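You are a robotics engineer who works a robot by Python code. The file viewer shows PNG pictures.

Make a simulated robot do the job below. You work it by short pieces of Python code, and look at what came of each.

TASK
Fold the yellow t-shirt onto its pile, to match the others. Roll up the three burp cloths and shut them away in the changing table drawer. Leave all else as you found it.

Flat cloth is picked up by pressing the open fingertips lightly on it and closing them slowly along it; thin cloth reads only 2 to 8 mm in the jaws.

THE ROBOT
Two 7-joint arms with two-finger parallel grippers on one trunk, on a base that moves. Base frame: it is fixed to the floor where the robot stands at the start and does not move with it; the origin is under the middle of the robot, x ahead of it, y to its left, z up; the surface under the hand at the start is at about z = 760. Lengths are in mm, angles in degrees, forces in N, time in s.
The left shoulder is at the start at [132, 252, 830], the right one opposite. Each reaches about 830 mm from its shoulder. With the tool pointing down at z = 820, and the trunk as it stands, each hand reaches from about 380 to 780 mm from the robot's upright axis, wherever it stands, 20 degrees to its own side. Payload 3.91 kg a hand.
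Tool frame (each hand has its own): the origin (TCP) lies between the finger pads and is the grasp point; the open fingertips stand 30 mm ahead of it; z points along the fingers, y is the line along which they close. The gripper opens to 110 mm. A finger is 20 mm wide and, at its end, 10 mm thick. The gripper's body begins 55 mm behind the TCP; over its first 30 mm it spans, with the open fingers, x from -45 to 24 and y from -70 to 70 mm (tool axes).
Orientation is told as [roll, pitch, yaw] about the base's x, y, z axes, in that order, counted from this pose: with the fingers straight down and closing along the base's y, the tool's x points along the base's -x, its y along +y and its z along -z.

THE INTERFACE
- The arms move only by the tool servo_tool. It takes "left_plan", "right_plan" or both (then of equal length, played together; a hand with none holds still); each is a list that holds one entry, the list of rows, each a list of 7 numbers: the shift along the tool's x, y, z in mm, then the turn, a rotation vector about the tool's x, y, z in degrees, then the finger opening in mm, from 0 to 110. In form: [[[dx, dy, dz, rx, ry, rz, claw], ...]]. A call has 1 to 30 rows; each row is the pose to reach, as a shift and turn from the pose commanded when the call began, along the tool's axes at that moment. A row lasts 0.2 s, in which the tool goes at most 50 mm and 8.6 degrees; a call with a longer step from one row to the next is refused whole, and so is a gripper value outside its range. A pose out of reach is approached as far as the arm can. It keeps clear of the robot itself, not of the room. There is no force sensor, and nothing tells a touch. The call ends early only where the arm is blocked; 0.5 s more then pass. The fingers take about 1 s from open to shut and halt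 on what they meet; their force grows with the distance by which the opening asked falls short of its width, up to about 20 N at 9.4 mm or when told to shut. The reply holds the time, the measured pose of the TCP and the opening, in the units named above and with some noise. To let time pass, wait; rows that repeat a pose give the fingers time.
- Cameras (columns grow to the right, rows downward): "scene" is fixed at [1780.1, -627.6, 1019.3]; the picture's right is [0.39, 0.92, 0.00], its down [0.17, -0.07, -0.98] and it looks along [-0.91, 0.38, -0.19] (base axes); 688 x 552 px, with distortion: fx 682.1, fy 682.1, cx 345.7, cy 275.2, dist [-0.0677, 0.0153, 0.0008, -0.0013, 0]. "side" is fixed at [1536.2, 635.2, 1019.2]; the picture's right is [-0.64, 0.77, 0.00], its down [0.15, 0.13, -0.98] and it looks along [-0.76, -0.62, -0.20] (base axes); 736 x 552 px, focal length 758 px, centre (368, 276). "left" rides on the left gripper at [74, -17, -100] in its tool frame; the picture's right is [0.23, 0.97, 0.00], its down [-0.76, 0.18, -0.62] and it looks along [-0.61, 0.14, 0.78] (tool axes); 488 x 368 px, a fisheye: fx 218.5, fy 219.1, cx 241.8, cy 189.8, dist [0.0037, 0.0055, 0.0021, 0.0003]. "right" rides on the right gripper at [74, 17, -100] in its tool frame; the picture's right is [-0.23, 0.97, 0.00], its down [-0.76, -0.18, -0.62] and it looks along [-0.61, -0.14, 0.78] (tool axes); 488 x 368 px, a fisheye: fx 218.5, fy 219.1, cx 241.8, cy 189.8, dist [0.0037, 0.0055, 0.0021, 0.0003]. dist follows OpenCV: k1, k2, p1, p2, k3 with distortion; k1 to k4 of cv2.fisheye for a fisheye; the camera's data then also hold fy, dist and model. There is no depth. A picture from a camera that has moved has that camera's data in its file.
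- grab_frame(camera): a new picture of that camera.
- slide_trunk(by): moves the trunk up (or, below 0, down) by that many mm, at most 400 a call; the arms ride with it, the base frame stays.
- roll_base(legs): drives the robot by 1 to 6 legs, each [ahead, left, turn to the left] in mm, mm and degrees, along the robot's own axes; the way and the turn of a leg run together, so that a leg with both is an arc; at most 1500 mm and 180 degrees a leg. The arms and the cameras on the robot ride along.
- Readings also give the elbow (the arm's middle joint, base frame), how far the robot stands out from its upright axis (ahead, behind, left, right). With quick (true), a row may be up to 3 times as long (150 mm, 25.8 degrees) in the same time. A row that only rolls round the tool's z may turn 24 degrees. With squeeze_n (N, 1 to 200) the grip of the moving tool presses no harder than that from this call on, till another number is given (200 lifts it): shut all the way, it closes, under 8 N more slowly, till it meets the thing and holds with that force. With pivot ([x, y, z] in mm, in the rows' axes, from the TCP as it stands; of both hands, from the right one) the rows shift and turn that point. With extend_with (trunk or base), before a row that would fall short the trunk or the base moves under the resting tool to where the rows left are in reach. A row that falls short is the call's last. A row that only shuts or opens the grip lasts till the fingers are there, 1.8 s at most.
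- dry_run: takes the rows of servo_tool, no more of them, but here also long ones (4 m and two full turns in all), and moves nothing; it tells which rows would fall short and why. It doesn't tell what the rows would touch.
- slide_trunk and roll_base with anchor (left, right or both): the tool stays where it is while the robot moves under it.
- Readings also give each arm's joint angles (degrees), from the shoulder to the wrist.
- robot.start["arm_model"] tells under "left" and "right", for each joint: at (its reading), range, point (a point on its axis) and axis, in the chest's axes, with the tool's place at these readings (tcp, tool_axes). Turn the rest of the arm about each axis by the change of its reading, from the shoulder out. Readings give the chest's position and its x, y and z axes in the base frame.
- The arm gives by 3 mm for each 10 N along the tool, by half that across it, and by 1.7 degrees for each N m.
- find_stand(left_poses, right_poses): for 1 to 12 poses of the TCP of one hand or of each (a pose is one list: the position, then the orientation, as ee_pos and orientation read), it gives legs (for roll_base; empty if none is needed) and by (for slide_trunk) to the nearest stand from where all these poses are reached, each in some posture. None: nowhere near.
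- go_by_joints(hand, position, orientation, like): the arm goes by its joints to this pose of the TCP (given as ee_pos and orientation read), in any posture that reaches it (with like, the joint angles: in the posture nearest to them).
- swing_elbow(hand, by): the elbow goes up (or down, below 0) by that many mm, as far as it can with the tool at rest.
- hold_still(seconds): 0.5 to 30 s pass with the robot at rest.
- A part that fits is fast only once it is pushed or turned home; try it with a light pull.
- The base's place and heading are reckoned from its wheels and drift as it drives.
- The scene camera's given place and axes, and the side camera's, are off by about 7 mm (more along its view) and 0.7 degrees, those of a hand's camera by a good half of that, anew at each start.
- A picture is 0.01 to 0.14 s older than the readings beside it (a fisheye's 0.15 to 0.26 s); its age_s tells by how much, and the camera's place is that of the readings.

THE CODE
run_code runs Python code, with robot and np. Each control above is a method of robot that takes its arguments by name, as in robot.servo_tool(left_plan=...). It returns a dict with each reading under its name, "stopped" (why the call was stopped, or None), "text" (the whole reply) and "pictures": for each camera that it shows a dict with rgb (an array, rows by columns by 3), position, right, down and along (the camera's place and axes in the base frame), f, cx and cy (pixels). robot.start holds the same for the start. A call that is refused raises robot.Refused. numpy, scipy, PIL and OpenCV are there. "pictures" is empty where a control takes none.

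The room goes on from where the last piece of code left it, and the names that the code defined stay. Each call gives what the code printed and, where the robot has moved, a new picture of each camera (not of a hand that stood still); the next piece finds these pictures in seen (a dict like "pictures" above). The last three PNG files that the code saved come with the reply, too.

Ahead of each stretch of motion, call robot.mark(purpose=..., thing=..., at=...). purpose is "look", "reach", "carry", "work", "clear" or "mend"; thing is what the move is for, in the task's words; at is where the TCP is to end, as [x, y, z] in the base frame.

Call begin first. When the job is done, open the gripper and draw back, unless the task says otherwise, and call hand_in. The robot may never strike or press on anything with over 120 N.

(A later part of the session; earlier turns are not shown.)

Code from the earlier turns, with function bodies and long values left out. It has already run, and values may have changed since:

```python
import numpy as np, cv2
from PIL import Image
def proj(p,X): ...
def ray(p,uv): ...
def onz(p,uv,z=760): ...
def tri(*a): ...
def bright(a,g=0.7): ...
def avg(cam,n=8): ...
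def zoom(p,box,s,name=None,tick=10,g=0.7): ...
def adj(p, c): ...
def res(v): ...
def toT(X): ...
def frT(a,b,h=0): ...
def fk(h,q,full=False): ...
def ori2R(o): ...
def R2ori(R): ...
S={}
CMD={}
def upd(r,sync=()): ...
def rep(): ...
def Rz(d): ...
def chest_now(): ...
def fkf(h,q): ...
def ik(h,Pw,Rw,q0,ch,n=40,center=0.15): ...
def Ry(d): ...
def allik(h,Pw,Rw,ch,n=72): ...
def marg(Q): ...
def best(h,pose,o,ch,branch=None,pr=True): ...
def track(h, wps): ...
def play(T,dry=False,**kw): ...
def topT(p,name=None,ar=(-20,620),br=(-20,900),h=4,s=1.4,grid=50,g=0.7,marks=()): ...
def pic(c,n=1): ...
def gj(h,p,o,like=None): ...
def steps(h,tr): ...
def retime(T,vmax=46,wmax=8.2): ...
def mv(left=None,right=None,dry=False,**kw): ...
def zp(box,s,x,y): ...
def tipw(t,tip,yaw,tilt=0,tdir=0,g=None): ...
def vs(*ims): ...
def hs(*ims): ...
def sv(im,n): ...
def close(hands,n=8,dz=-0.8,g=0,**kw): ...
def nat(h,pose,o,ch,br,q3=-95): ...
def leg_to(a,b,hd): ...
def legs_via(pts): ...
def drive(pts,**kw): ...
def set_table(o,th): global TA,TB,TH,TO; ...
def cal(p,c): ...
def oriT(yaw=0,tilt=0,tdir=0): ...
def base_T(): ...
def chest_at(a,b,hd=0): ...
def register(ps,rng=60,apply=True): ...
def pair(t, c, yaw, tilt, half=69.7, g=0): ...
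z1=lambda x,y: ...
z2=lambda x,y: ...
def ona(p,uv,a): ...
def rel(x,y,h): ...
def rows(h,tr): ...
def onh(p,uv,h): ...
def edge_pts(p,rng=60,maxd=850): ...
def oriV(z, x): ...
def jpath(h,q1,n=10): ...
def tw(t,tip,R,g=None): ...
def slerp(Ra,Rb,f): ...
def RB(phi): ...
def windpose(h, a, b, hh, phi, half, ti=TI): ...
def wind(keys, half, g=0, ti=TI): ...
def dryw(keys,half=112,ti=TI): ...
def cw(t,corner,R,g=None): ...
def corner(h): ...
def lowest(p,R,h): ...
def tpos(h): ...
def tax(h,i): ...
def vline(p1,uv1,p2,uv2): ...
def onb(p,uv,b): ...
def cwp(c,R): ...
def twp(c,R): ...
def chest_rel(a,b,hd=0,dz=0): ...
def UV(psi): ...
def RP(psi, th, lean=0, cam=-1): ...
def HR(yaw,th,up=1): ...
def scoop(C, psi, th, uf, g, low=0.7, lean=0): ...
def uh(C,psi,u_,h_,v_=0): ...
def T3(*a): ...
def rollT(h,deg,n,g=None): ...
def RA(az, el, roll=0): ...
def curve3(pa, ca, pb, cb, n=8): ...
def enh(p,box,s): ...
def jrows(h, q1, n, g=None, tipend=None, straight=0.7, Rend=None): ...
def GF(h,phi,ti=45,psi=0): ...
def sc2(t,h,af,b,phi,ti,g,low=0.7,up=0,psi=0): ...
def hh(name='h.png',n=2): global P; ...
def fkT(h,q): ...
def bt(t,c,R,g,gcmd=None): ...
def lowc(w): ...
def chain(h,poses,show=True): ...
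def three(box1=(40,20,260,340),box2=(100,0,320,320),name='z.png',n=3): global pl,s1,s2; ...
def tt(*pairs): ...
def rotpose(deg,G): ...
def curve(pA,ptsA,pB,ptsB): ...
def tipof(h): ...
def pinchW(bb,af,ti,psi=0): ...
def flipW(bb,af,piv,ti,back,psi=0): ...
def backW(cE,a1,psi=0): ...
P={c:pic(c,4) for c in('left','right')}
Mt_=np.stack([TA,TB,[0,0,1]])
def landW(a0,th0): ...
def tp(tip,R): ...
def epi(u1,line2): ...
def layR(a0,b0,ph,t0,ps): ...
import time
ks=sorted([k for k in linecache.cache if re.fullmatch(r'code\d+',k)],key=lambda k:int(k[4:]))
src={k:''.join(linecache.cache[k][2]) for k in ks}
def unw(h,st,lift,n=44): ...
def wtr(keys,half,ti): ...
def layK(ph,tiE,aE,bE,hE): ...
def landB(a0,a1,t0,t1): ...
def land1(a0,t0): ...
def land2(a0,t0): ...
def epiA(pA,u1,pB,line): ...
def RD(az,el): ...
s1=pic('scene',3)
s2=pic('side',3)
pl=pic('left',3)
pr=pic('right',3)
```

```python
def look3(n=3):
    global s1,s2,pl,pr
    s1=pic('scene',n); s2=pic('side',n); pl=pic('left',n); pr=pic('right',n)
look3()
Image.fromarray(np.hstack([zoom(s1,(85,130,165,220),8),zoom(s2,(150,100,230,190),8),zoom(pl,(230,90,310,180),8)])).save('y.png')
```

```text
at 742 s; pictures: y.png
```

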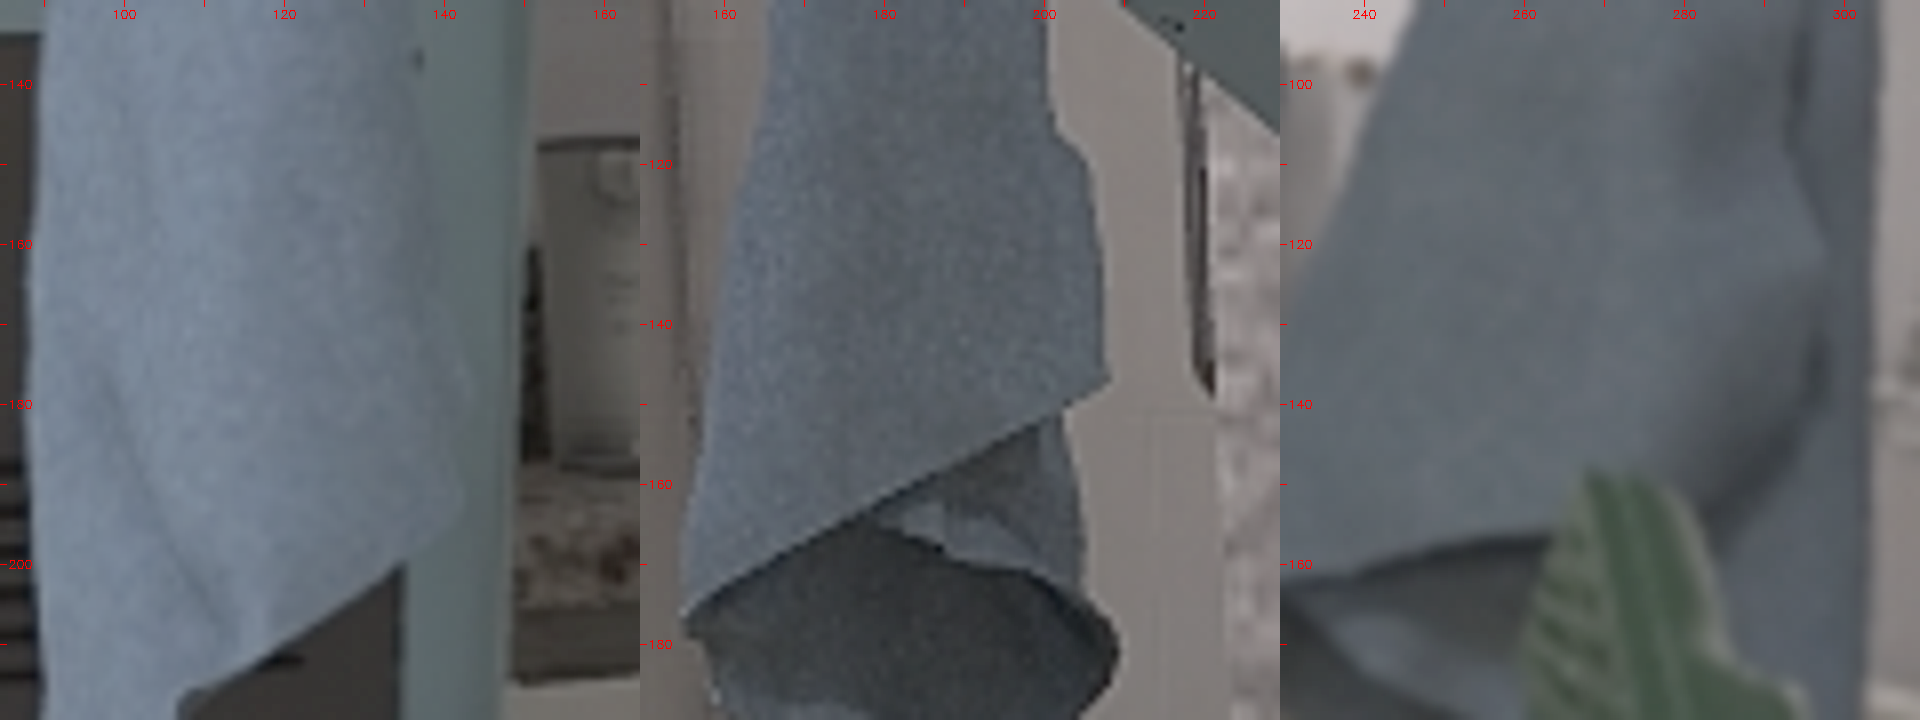

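```python
look3()
Image.fromarray(np.hstack([zoom(s1,(85,130,165,220),8),zoom(s2,(150,100,230,190),8),zoom(pl,(230,90,310,180),8)])).save('z.png')
```

```text
at 742 s; pictures: z.png
```

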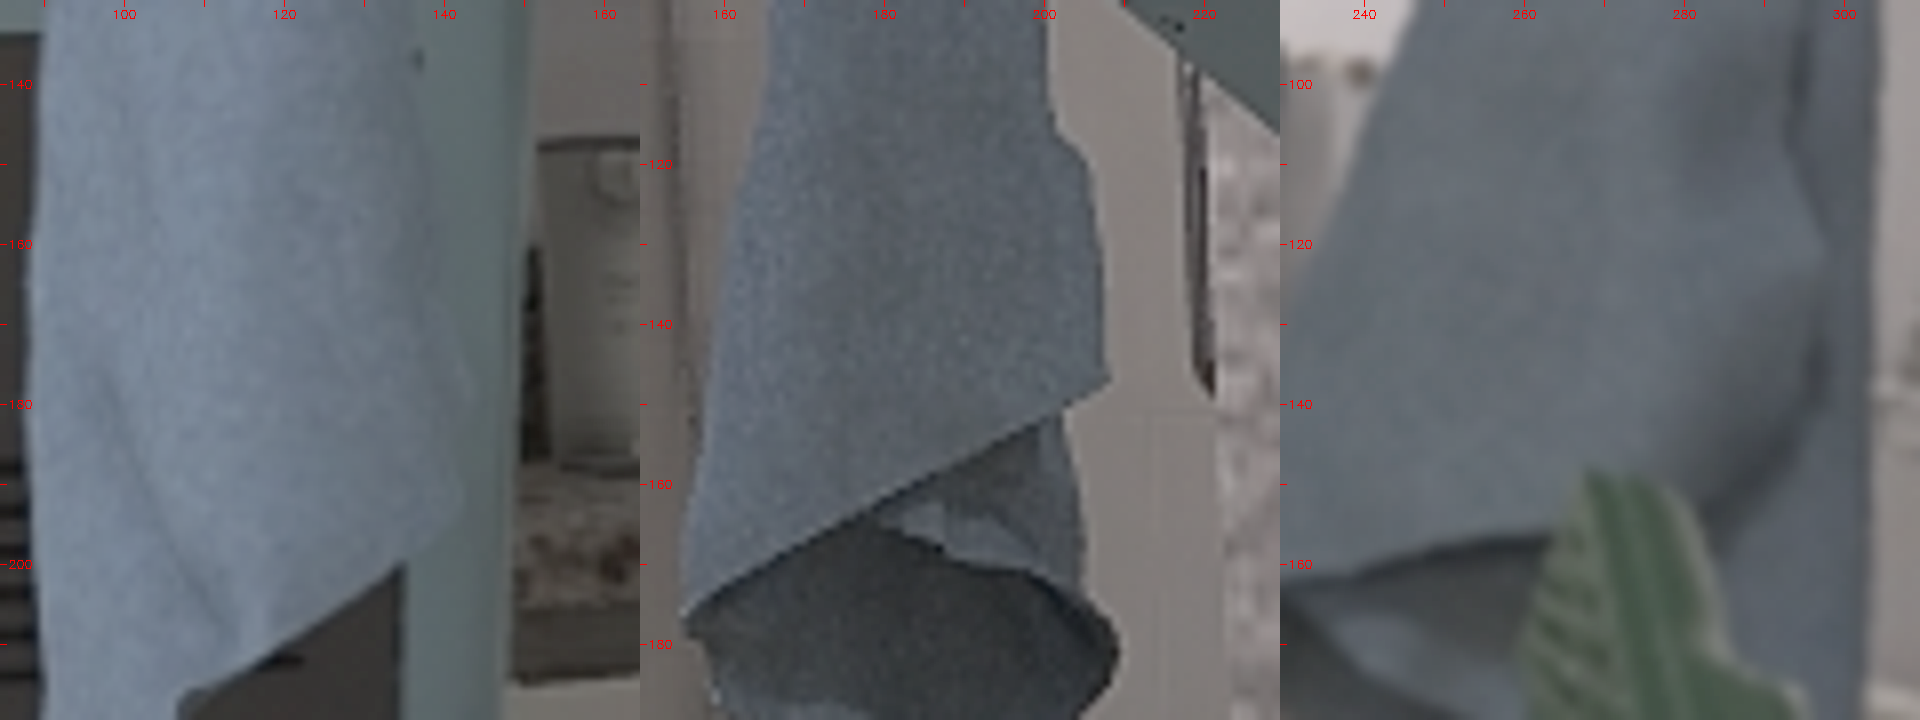

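```python
look3(8)
print('corner',tt((s2,(208,147)),(pl,(296,141))))
bot_l=[(296,141),(293,147),(287,152),(280,156),(270,157),(260,157),(245,159),(232,162),(221,164)]
for u in((208,147),(203,150),(196,154),(188,158),(178,164),(165,171),(156,177)): print('long edge',u,epiA(s2,u,pl,bot_l))
sh_l=[(296,141),(297,130),(298,122),(293,108),(294,95),(292,70),(290,45)]
for u in((207,138),(206,125),(201,114),(200,100),(197,80)): print('short edge',u,epiA(s2,u,pl,sh_l))
bot_s=[(143,178),(142,194),(135,200),(125,206),(115,213),(108,217)]
for u in((208,147),(203,150),(196,154),(188,158),(178,164)): print('long edge (scene)',u,epiA(s2,u,s1,bot_s))
print(tipof('right'))
Image.fromarray(np.hstack([zoom(s1,(110,140,160,210),13,g=0.9),zoom(s2,(175,105,225,175),13,g=0.9),zoom(pl,(265,100,315,170),13,g=0.9)])).save('z.png')
```

```text
corner (array([146.6, -20.6, 233.6]), [13.7, 13.7])
long edge (208, 147) ((array([168.6,   2. , 220.9]), [0.0, 0.0]), array([270., 157.]))
long edge (203, 150) ((array([185.5,   6.6, 215.9]), [0.0, 0.0]), array([254., 158.]))
long edge (196, 154) ((array([201.8,   5.2, 209.2]), [0.0, 0.0]), array([241., 160.]))
long edge (188, 158) ((array([216.8,   0.2, 202.3]), [0.0, 0.0]), array([231., 162.]))
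long edge (178, 164) ((array([234.2,  -7.7, 193.6]), [1.5, 1.5]), array([221., 164.]))
long edge (165, 171) ((array([245.8, -31.2, 185.1]), [5.9, 5.9]), array([221., 164.]))
long edge (156, 177) ((array([254. , -47.9, 178.2]), [9.9, 9.9]), array([221., 164.]))
short edge (207, 138) ((array([146.4, -23.1, 242.1]), [5.3, 5.3]), array([296., 141.]))
short edge (206, 125) ((array([148. , -22.9, 260.9]), [0.1, 0.1]), array([297., 130.]))
short edge (201, 114) ((array([155.7, -26.8, 281.4]), [0.1, 0.1]), array([295., 114.]))
short edge (200, 100) ((array([161.9, -21.1, 306.8]), [0.1, 0.1]), array([294.,  93.]))
short edge (197, 80) ((array([170.9, -16.9, 342.3]), [0.1, 0.1]), array([292.,  66.]))
long edge (scene) (208, 147) ((array([171.5,   5. , 218.4]), [2.6, 2.6]), array([143., 178.]))
long edge (scene) (203, 150) ((array([182.2,   3. , 216. ]), [0.2, 0.2]), array([143., 178.]))
long edge (scene) (196, 154) ((array([196.4,  -0.7, 209. ]), [0.2, 0.2]), array([143., 183.]))
long edge (scene) (188, 158) ((array([212.5,  -4.6, 202.2]), [0.2, 0.2]), array([142., 188.]))
long edge (scene) (178, 164) ((array([230.7, -11.5, 191.8]), [0.0, 0.0]), array([141., 195.]))
[200. -40. 455.]
at 742 s; pictures: z.png
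```

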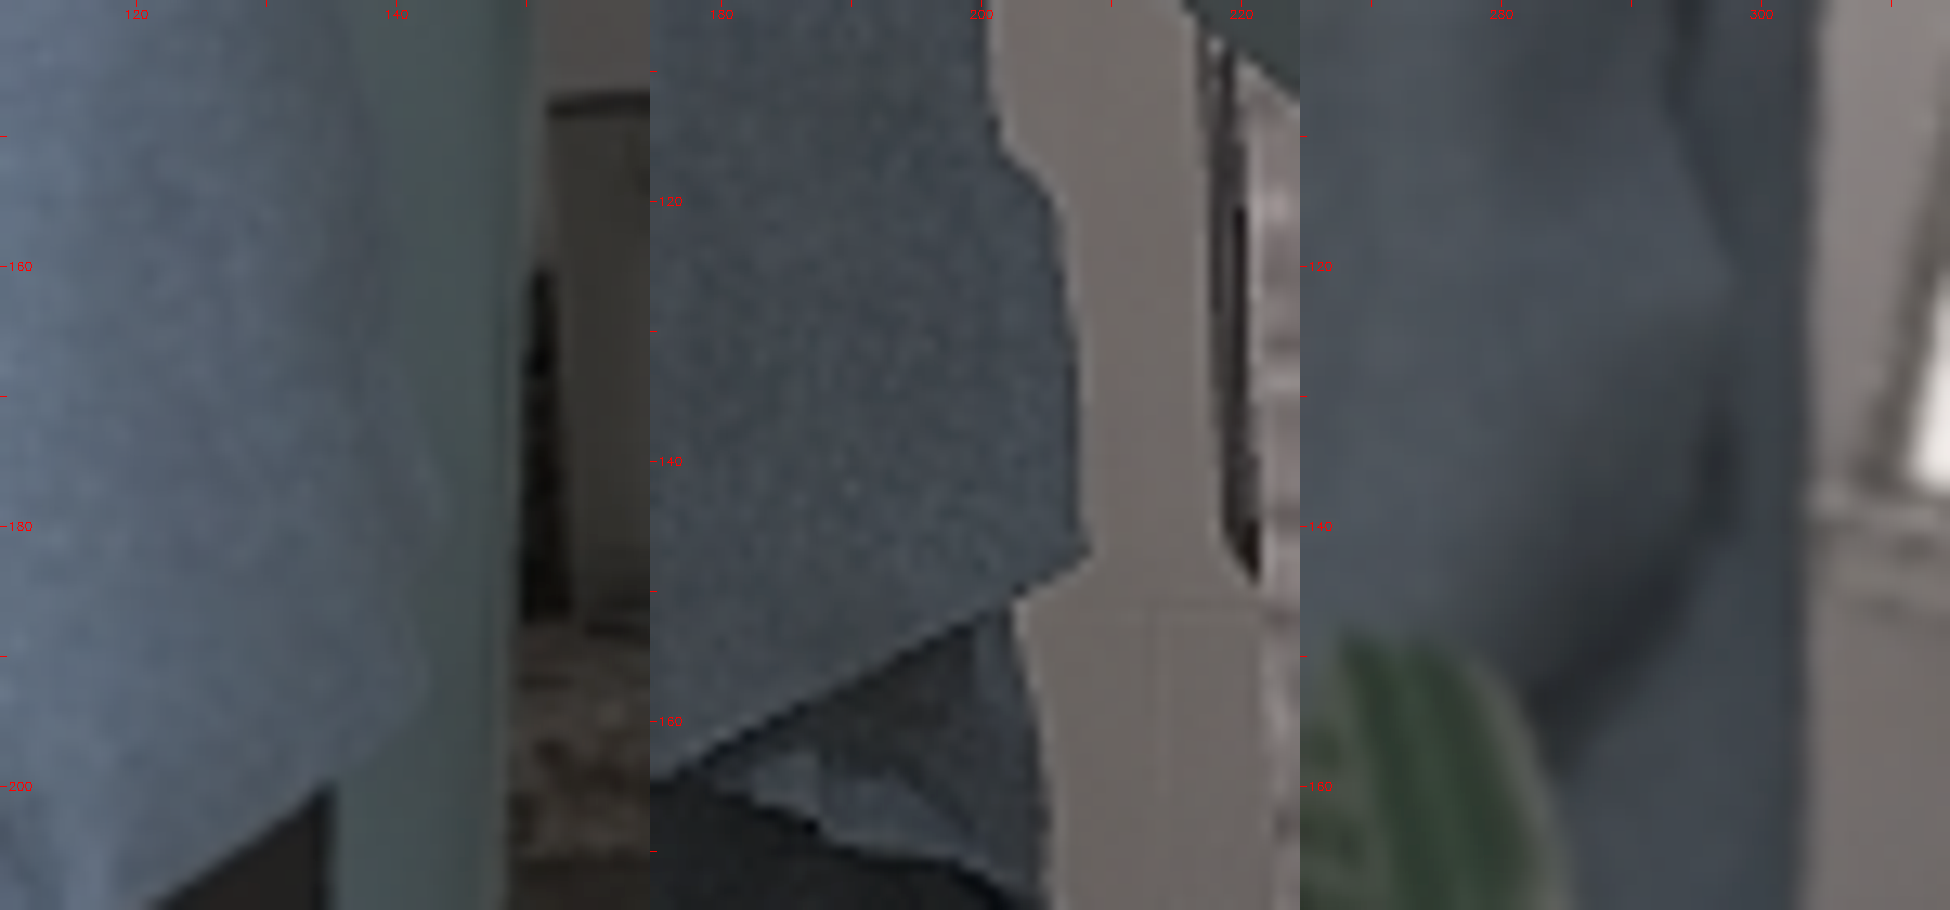

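```python
Rn=CMD['right'][1].copy(); G0=np.array(tipof('right')); G1=np.array([186,-75,455.])
WR=[tw(t,tuple(G0+(G1-G0)*f),Rz(-105*f)@Rn,0) for t,f in((4,0.08),(11,0.5),(18,0.92),(23,1.0))]
RL=RA(-52,26); zL=Mt_@RL[:,2]; cexp=np.array([204,-28,226.]); preL=tuple(cexp-zL*82)
WL=[(8,None,None,None),tw(23,preL,RL,32)]
r=mv(left=WL,right=WR,dry=True); print(np.round(preL))
if 'every row' in r['text']:
    robot.mark(purpose='mend',thing='blue burp cloth',at=frT(*WL[-1][1]).tolist())
    mv(left=WL,right=WR); rep()
```

```text
left rows 23 max step 9.0 mm 0.9 deg
right rows 23 max step 2.0 mm 7.5 deg
every row is in reach
[159.  30. 190.]
left T [142.   49.2 175.2] cmd [142.   51.3 176.9] ori [178.9, 64.7, -52.2] open 31.0 q [21, 9, -8, 111, -59, 40, -97] elb [-263.  239.   48.]
right T [172.8 -60.5 480.4] cmd [176.  -62.6 480.4] ori [-2.7, 32.1, 125.4] open 1.9 q [159, -4, -100, 69, -76, 110, 119] elb [ -13. -265.  594.]
t 747.4 stopped None base [159.2, -659.4, 1.0] chest [204.6, -658.1, 1146.9] trunk [-401.0, 114.0] out [535.0, 290.0, 359.0, 311.0]
at 747 s; pictures: scene, right, left, side
```

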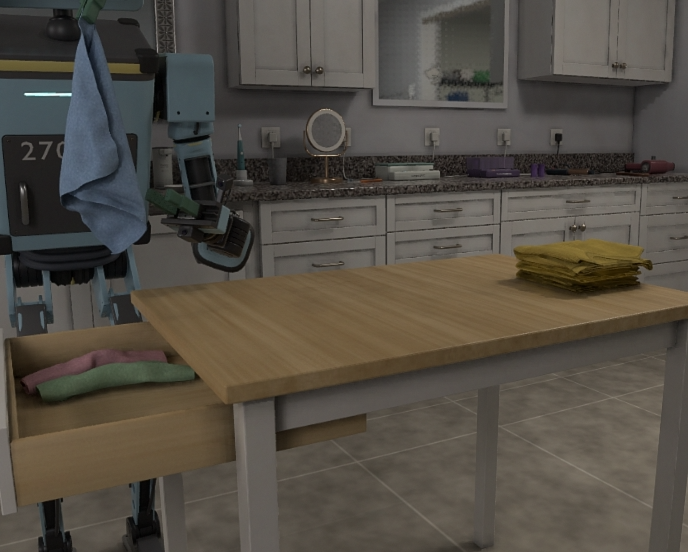

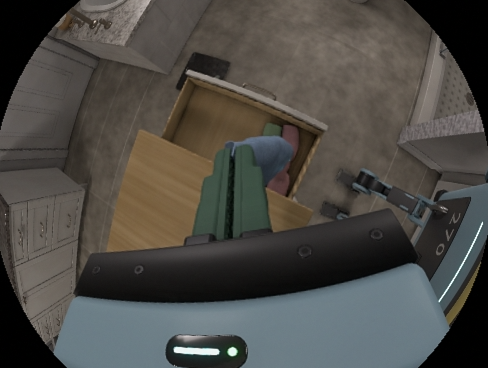

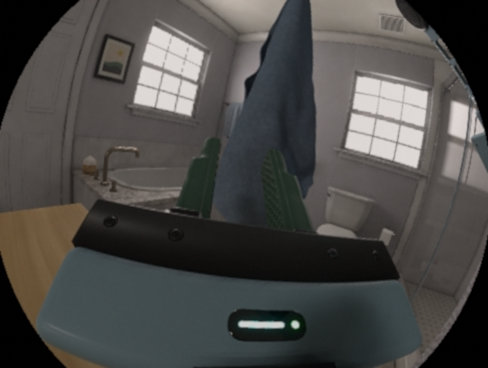

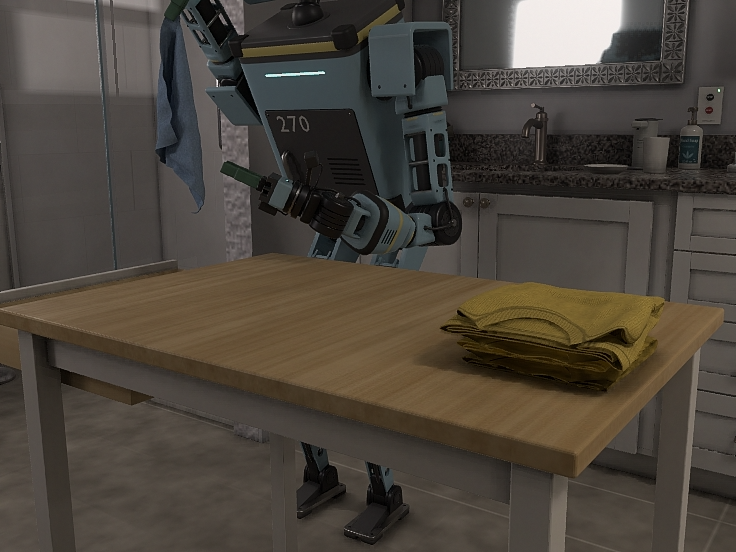

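```python
look3(2)
Image.fromarray(np.hstack([zoom(s1,(30,100,170,260),4),zoom(s2,(110,70,250,230),4),zoom(pl,(170,60,330,220),4)])).save('z.png')
```

```text
at 747 s; pictures: z.png
```

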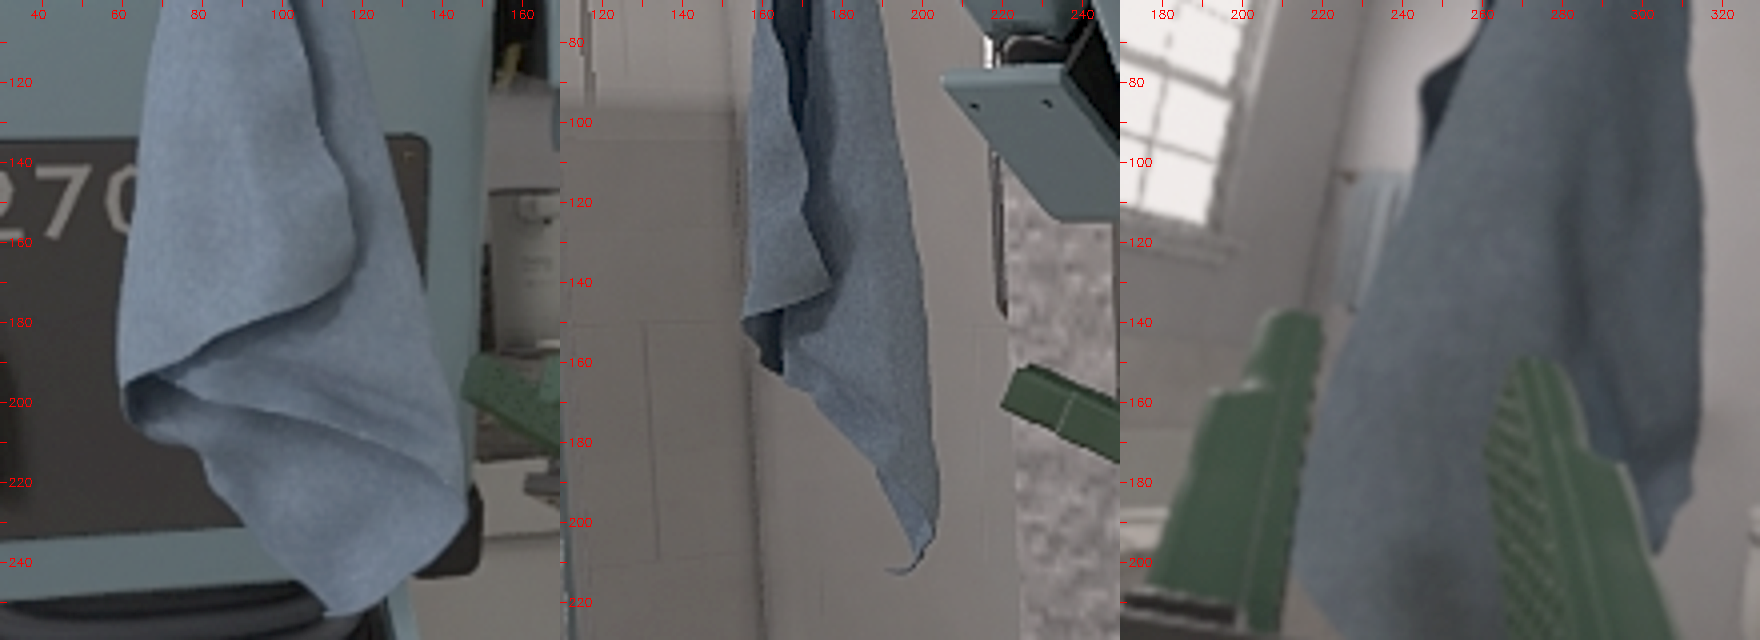

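```python
look3(4)
Image.fromarray(np.hstack([zoom(s1,(30,100,170,260),4),zoom(s2,(110,70,250,230),4),zoom(pl,(170,60,330,220),4)])).save('y.png')
```

```text
at 747 s; pictures: y.png
```

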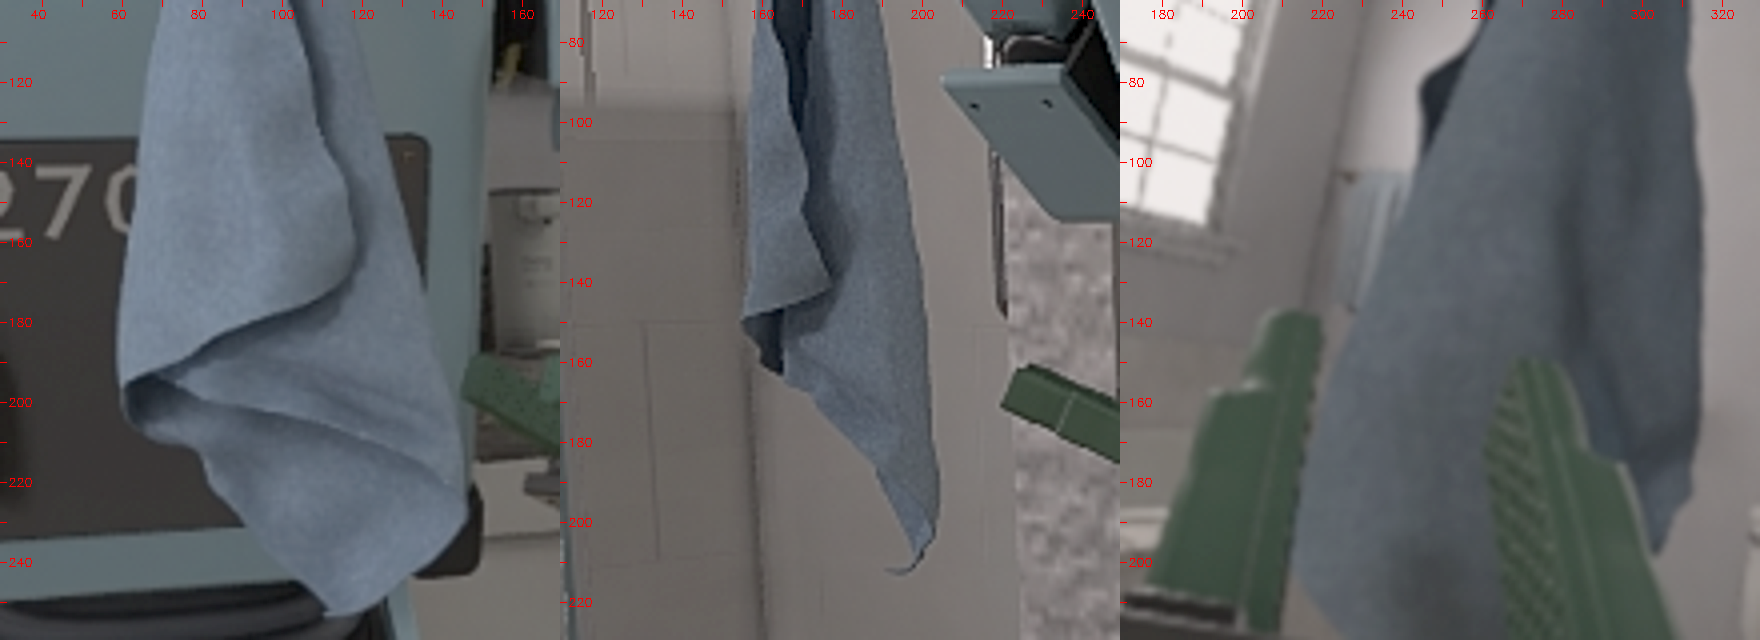

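```python
look3(8)
print('corner',tt((s1,(118,163)),(s2,(177,141))))
sh=[(118,163),(117,155),(116,146),(111,134),(108,120),(104,100)]
for u in((175,135),(172,128),(170,122),(171,114),(168,103),(165,85)): print('short',u,epiA(s2,u,s1,sh))
lg=[(118,163),(114,169),(106,174),(95,179),(83,186),(72,192),(61,196)]
for u in((174,142.5),(168,144),(162,146),(156,148.5)): print('long',u,epiA(s2,u,s1,lg))
for u,v in(((134,150),(196,120)),((141,185),(201,155)),((146,220),(203,188))): print('wing silhouettes',tt((s1,u),(s2,v)))
wl=[(262,60),(252,85),(242,110),(232,135),(222,160),(214,185)]
for u in((128,130),(134,155),(139,178)): print('wing left-cam edge',u,epiA(s1,u,pl,wl))
Image.fromarray(np.hstack([zoom(s1,(80,110,150,200),11,g=0.8),zoom(s2,(145,85,215,175),11,g=0.8)])).save('z.png')
```

```text
corner (array([207.1, -38.2, 236.8]), [4.7, 4.7])
short (175, 135) ((array([210.5, -38.8, 243.1]), [0.0, 0.0]), array([118., 162.]))
short (172, 128) ((array([215.5, -40.3, 255.7]), [0.1, 0.1]), array([117., 154.]))
short (170, 122) ((array([218.6, -41.3, 266.6]), [0.0, 0.0]), array([116., 146.]))
short (171, 114) ((array([212.1, -45. , 281. ]), [0.0, 0.0]), array([112., 137.]))
short (168, 103) ((array([214.3, -49. , 300.6]), [0.1, 0.1]), array([109., 124.]))
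short (165, 85) ((array([215.2, -53.5, 332.8]), [0.0, 0.0]), array([104., 102.]))
long (174, 142.5) ((array([204.3, -50. , 229.2]), [0.0, 0.0]), array([110., 171.]))
long (168, 144) ((array([213.3, -56.3, 226.6]), [0.0, 0.0]), array([107., 173.]))
long (162, 146) ((array([220.1, -65.2, 223.1]), [0.1, 0.1]), array([102., 176.]))
long (156, 148.5) ((array([224.5, -77.2, 218.4]), [0.0, 0.0]), array([ 94., 179.]))
wing silhouettes (array([185.1,  -8.8, 265.5]), [4.6, 4.6])
wing silhouettes (array([183.9,  -1.2, 206. ]), [0.6, 0.6])
wing silhouettes (array([186.1,   2.8, 147.5]), [1.5, 1.5])
wing left-cam edge (128, 130) ((array([189.8, -18.8, 288.7]), [3.7, 3.7]), array([262.,  60.]))
wing left-cam edge (134, 155) ((array([187.6,  -9.8, 253.3]), [0.2, 0.2]), array([252.,  86.]))
wing left-cam edge (139, 178) ((array([191.5,  -5. , 217. ]), [0.2, 0.2]), array([237., 122.]))
at 747 s; pictures: z.png
```

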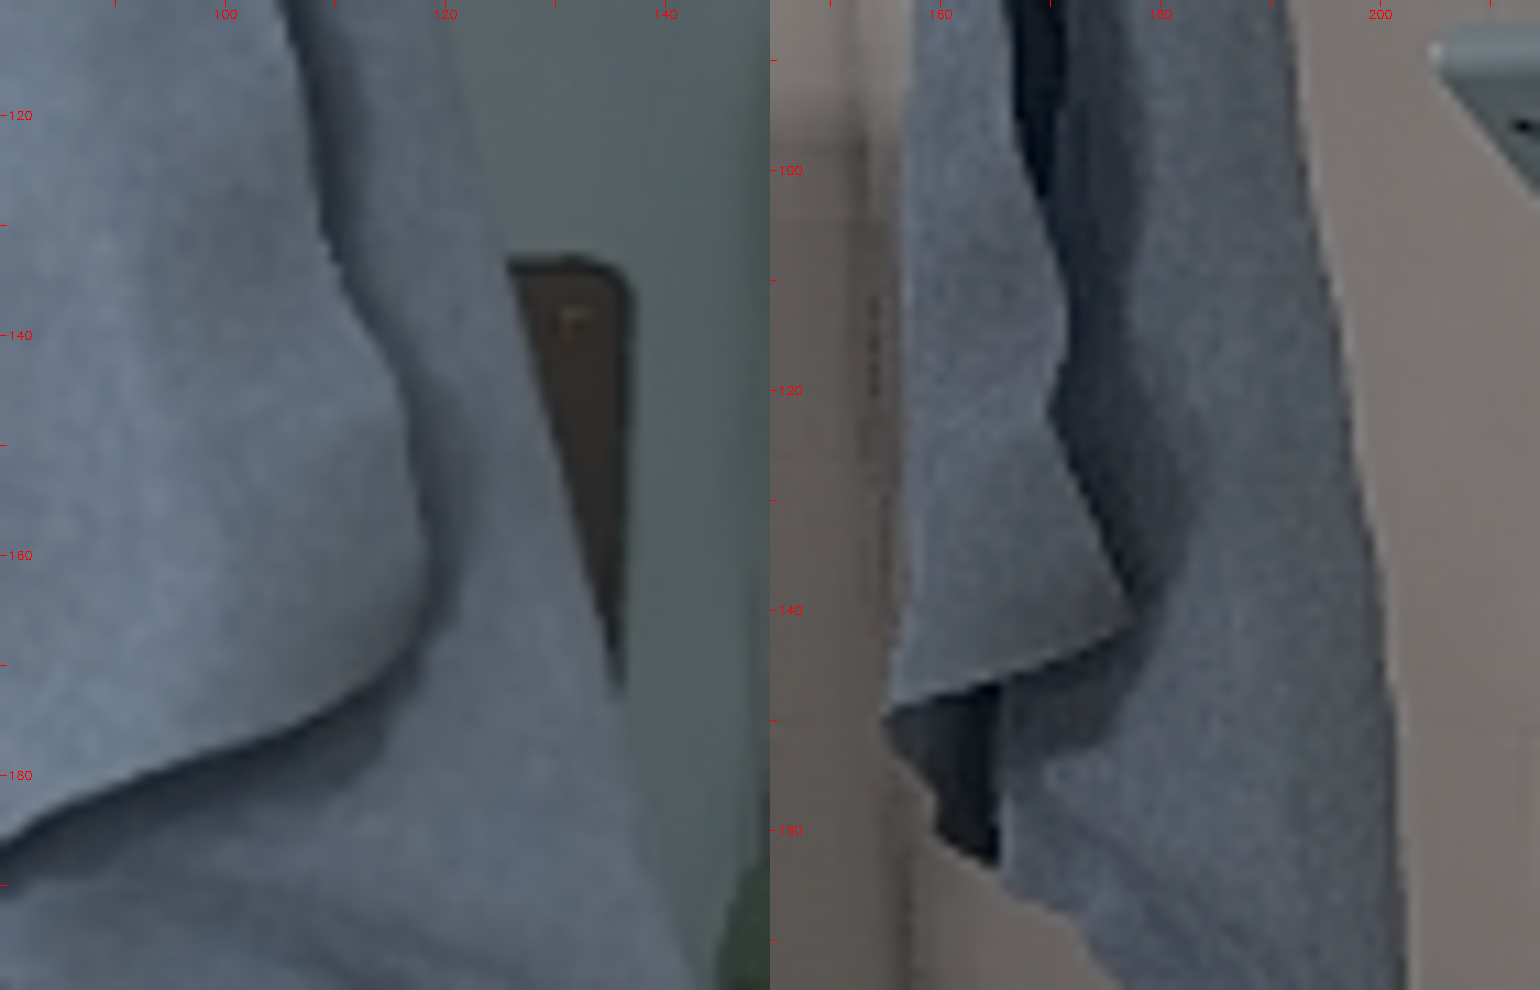

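```python
RL=RA(-84,26); zL=Mt_@RL[:,2]; tipf=np.array([220,-61,262.])
WL=[tw(5,(196,32,212),RA(-72,26),28),tw(9,tuple(tipf-72*zL),RL,27),tw(13,tuple(tipf-42*zL),RL,27)]
r=mv(left=WL,dry=True)
if 'every row' in r['text']:
    robot.mark(purpose='mend',thing='blue burp cloth',at=frT(*twp(tuple(tipf),RL)).tolist())
    mv(left=WL); rep(); look3(4)
    Image.fromarray(np.hstack([zoom(s1,(80,110,160,200),8,g=0.8),zoom(s2,(145,85,225,175),8,g=0.8),zoom(pl,(200,90,280,180),8,g=0.6)])).save('z.png')
```

```text
left rows 13 max step 11.9 mm 4.3 deg
every row is in reach
left T [214.5  -0.2 227.6] cmd [213.2   3.4 230.4] ori [177.8, 64.4, -85.1] open 27.4 q [51, 12, -18, 85, -50, 63, -84] elb [-96. 248.  93.]
right T [172.8 -60.3 480.3] cmd [176.  -62.6 480.4] ori [-2.7, 32.1, 125.4] open 1.9 q [159, -4, -100, 69, -76, 110, 119] elb [ -13. -265.  594.]
t 750.4 stopped None base [159.1, -659.4, 1.0] chest [204.6, -658.1, 1146.9] trunk [-401.0, 114.0] out [590.0, 290.0, 379.0, 311.0]
at 751 s; pictures: scene, left, side, z.png
```

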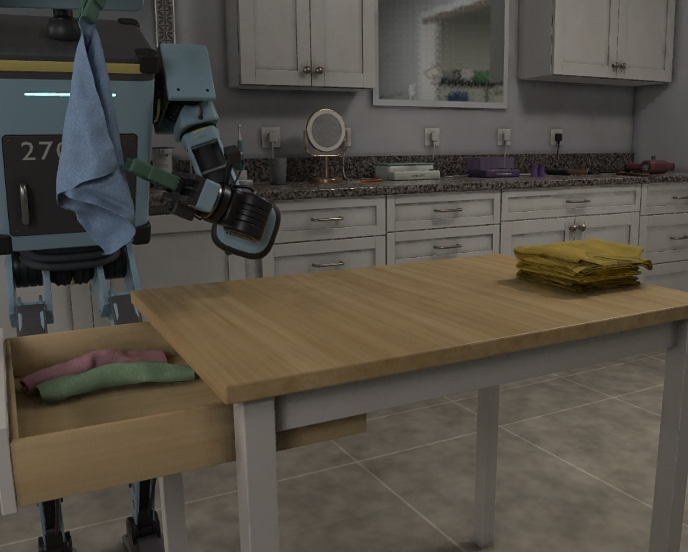

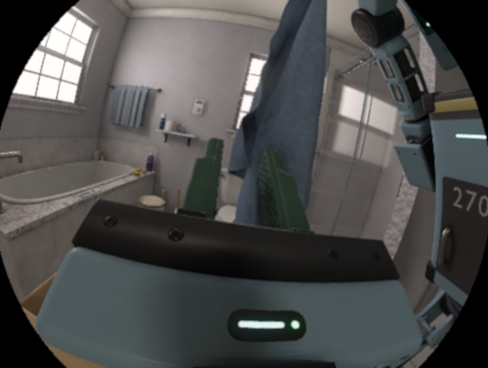

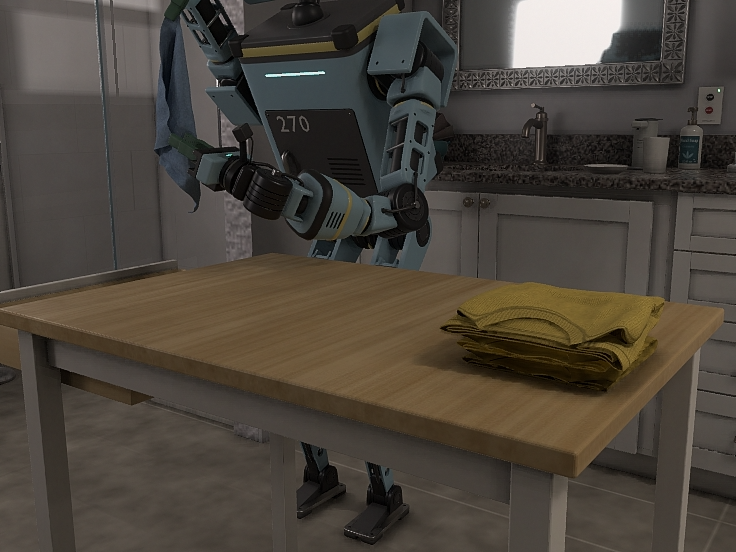

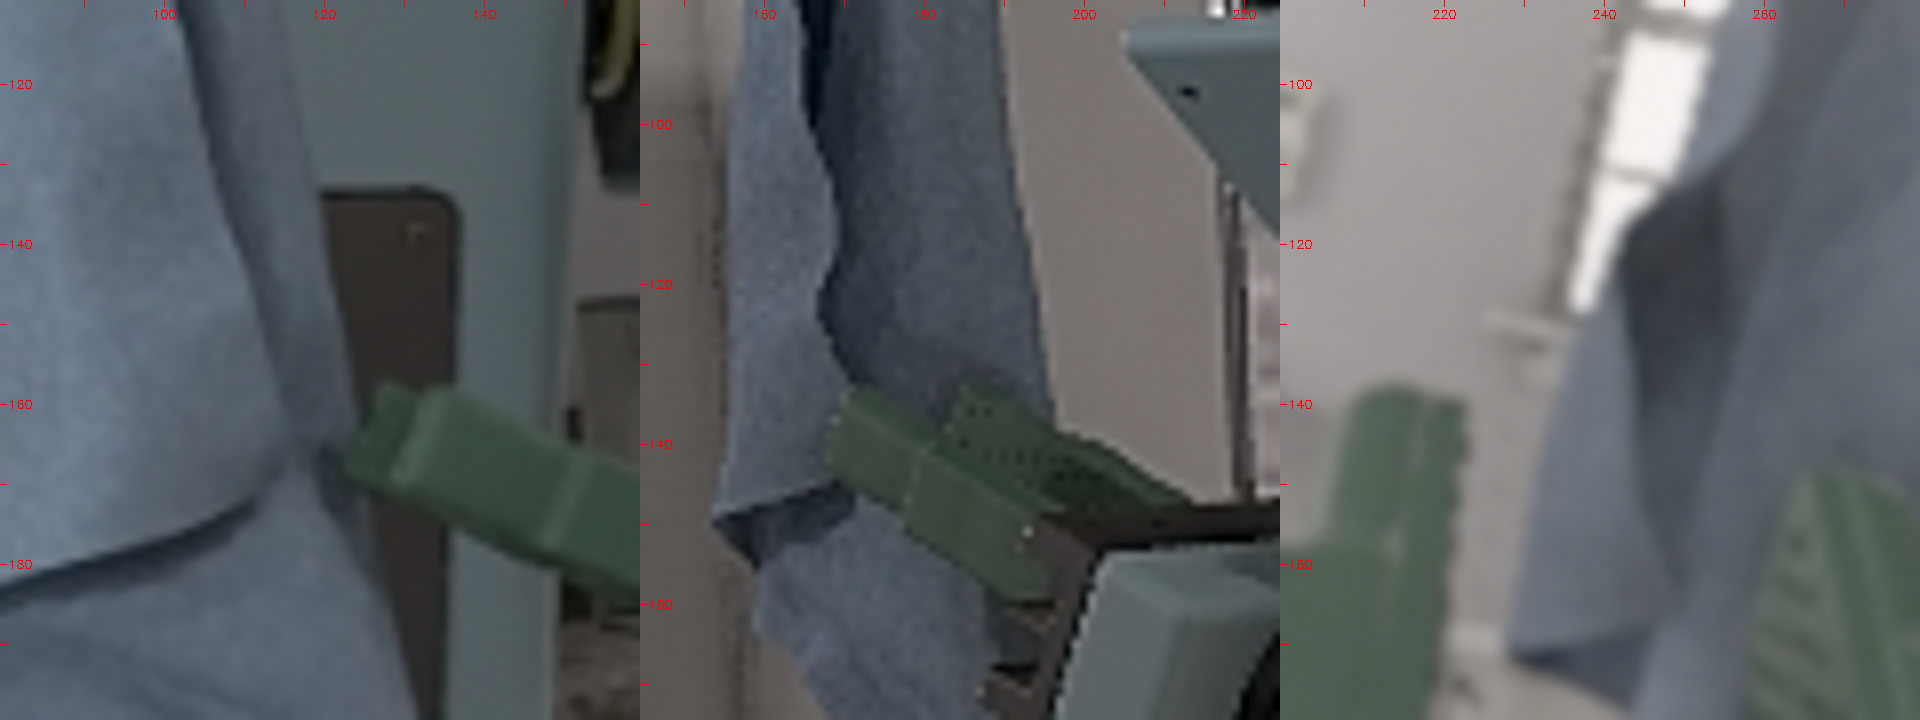

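```python
look3(8)
sl=[(261,100),(254,110),(244,117),(242,122),(243,135),(245,148),(250,165)]
for u in((109,135),(111,143),(113,151),(114.5,160),(116,166)): print('short',u,epiA(s1,u,pl,sl))
wl=[(268,95),(262,115),(256,135),(251,160),(245,175),(243,190)]
for u in((119,130),(122,145),(124,156),(124,178)): print('wing',u,epiA(s1,u,pl,wl))
print('panel far side',epiA(s2,(154,149),pl,[(228,170),(229,160)]))
print('far tip top',tt((s1,(133,158)),(s2,(171,133))),'near tip top',tt((s1,(128,158)),(s2,(186,133))))
R=ori2R(S['left_orientation']); p=np.array(S['left_ee_pos'])
for nm,q in(('far top',(10,-13.7-5,30)),('near top',(10,13.7+5,30))): print(nm,toT(p+R@np.array(q)).round(1),toT(p+R@(np.array(q)*[1,-1,1])).round(1))
Image.fromarray(np.hstack([zoom(s1,(95,125,145,185),16,g=0.8),zoom(pl,(215,95,285,185),11,g=0.55)[:960]])).save('z.png')
```

```text
short (109, 135) ((array([213.7, -49.8, 284.1]), [0.1, 0.1]), array([258., 105.]))
short (111, 143) ((array([222. , -48.9, 271.9]), [0.0, 0.0]), array([244., 117.]))
short (113, 151) ((array([220.7, -46.5, 259.8]), [0.0, 0.0]), array([243., 132.]))
short (114.5, 160) ((array([215.4, -44.4, 246.2]), [0.1, 0.1]), array([246., 150.]))
short (116, 166) ((array([210.4, -42. , 237. ]), [0.1, 0.1]), array([249., 163.]))
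wing (119, 130) ((array([208.4, -33.9, 290.9]), [0.5, 0.5]), array([268.,  95.]))
wing (122, 145) ((array([210.1, -30.9, 268.7]), [0.0, 0.0]), array([260., 122.]))
wing (124, 156) ((array([210.7, -29.1, 252.1]), [0.2, 0.2]), array([254., 144.]))
wing (124, 178) ((array([211.3, -31.4, 218.4]), [0.0, 0.0]), array([243., 188.]))
panel far side ((array([226.5, -81.2, 220.1]), [2.7, 2.7]), array([228., 170.]))
far tip top (array([235.7, -20.1, 247.9]), [0.8, 0.8]) near tip top (array([199.5, -21.4, 247.7]), [1.0, 1.0])
far top [235.7 -20.9 249.3] [198.5 -24.7 249.9]
near top [198.5 -24.7 249.9] [235.7 -20.9 249.3]
at 751 s; pictures: z.png
```

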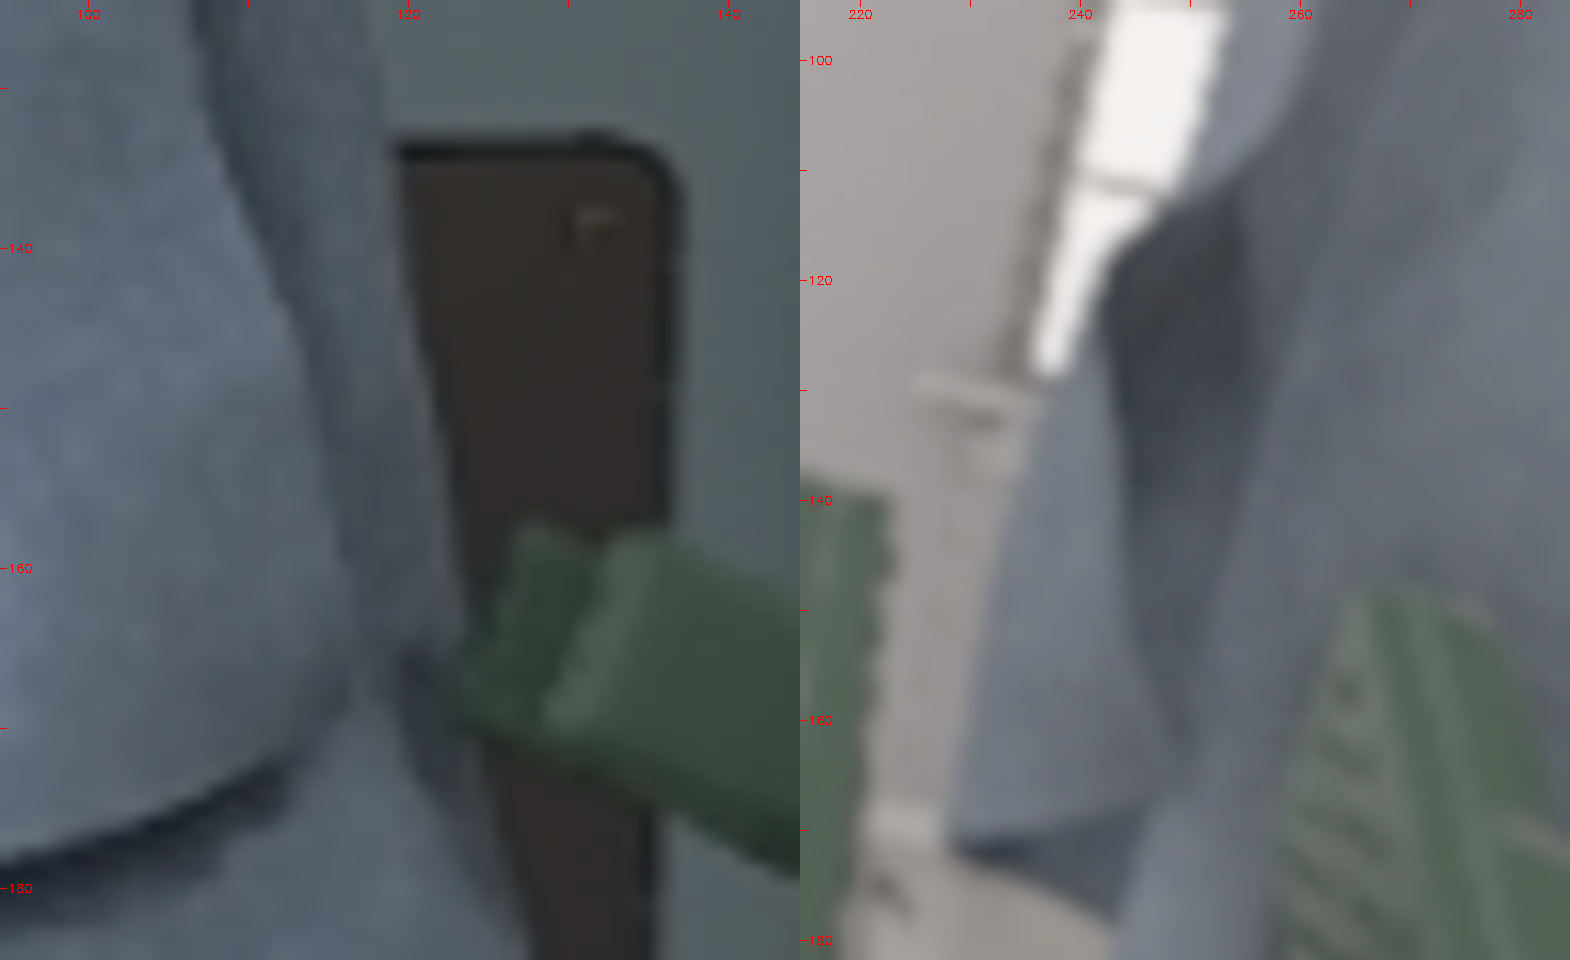

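```python
WL=[tw(3,(219,0,236),RL,27),tw(6,(232,-4,240),RL,27),tw(10,(231,-26,253),RL,27),tw(13,(222,-28,254),RL,27)]
mv(left=WL); rep(); look3(4)
Image.fromarray(np.hstack([zoom(s1,(80,110,160,200),8,g=0.8),zoom(s2,(145,85,225,175),8,g=0.8),zoom(pl,(200,90,280,180),8,g=0.6)])).save('z.png')
```

```text
left T [220.5  -4.3 237.2] cmd [219.2  -1.2 240.8] ori [177.9, 64.4, -85.1] open 27.4 q [53, 12, -18, 85, -50, 62, -83] elb [-90. 247.  98.]
right T [172.8 -60.3 480.3] cmd [176.  -62.6 480.4] ori [-2.7, 32.1, 125.4] open 1.9 q [159, -4, -100, 69, -76, 110, 119] elb [ -13. -265.  594.]
t 754.3 stopped None base [159.1, -659.4, 1.0] chest [204.6, -658.2, 1146.9] trunk [-401.0, 114.0] out [595.0, 290.0, 377.0, 311.0]
at 755 s; pictures: scene, left, side, z.png
```

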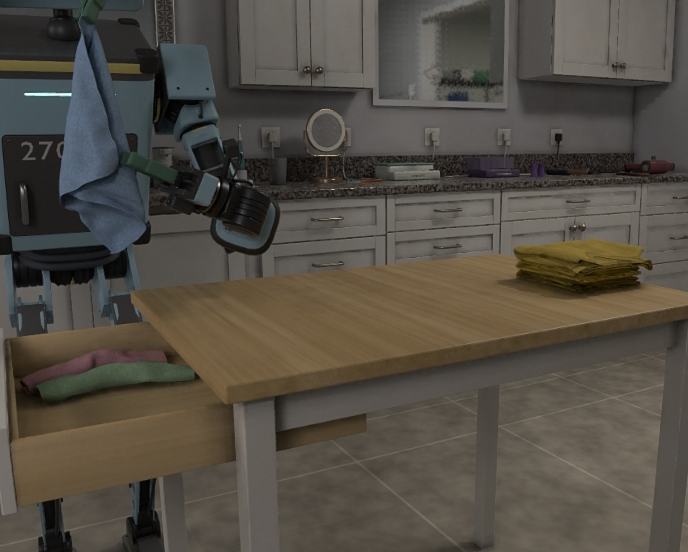

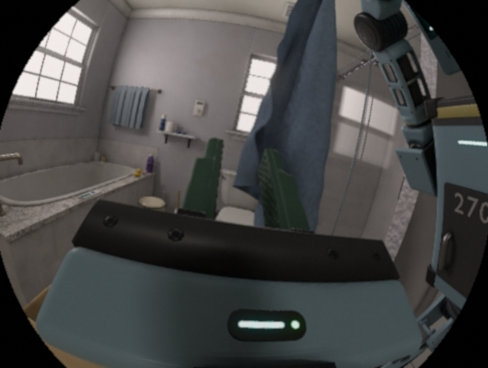

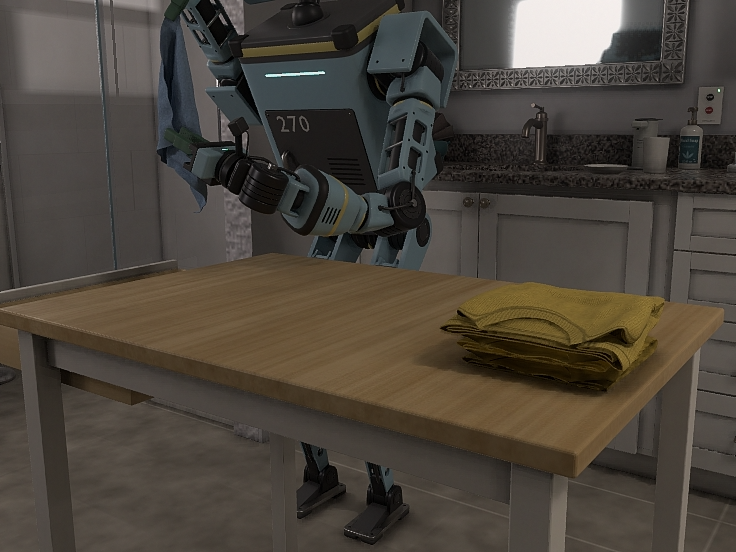

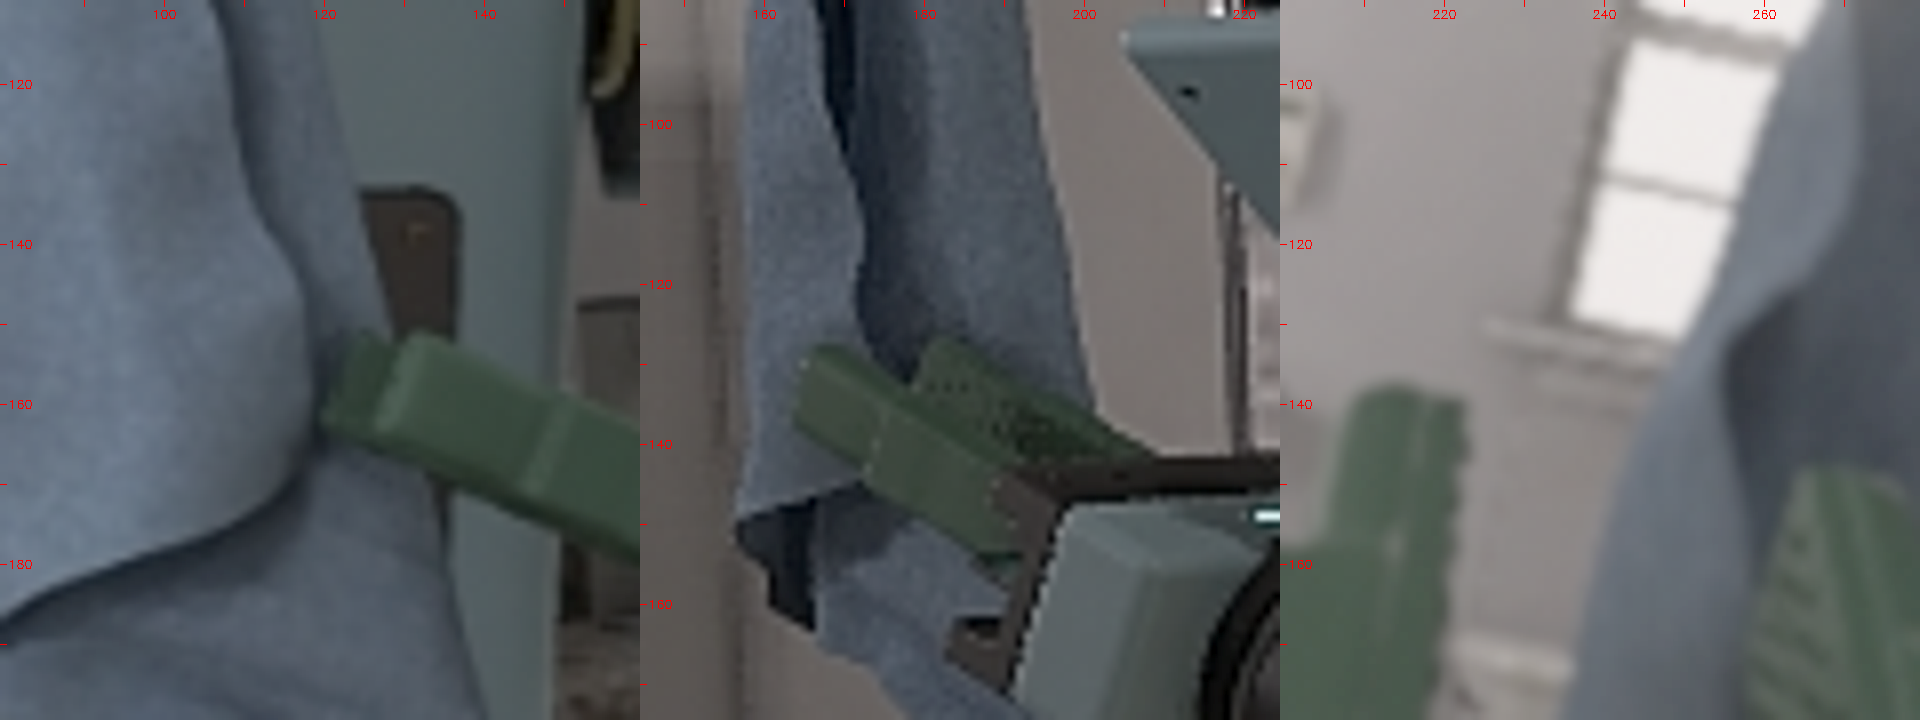

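```python
import inspect
look3(900)
rep()
for k in ['code199','code208','code209']:
    print('#####',k); print(src[k])
print(ks[-12:])
```

```text
Python died in this piece (out of memory, or a crash in a library). The names are as they were before it; the robot is as its last call left it.
at 755 s; pictures: none, as the robot has not moved
```

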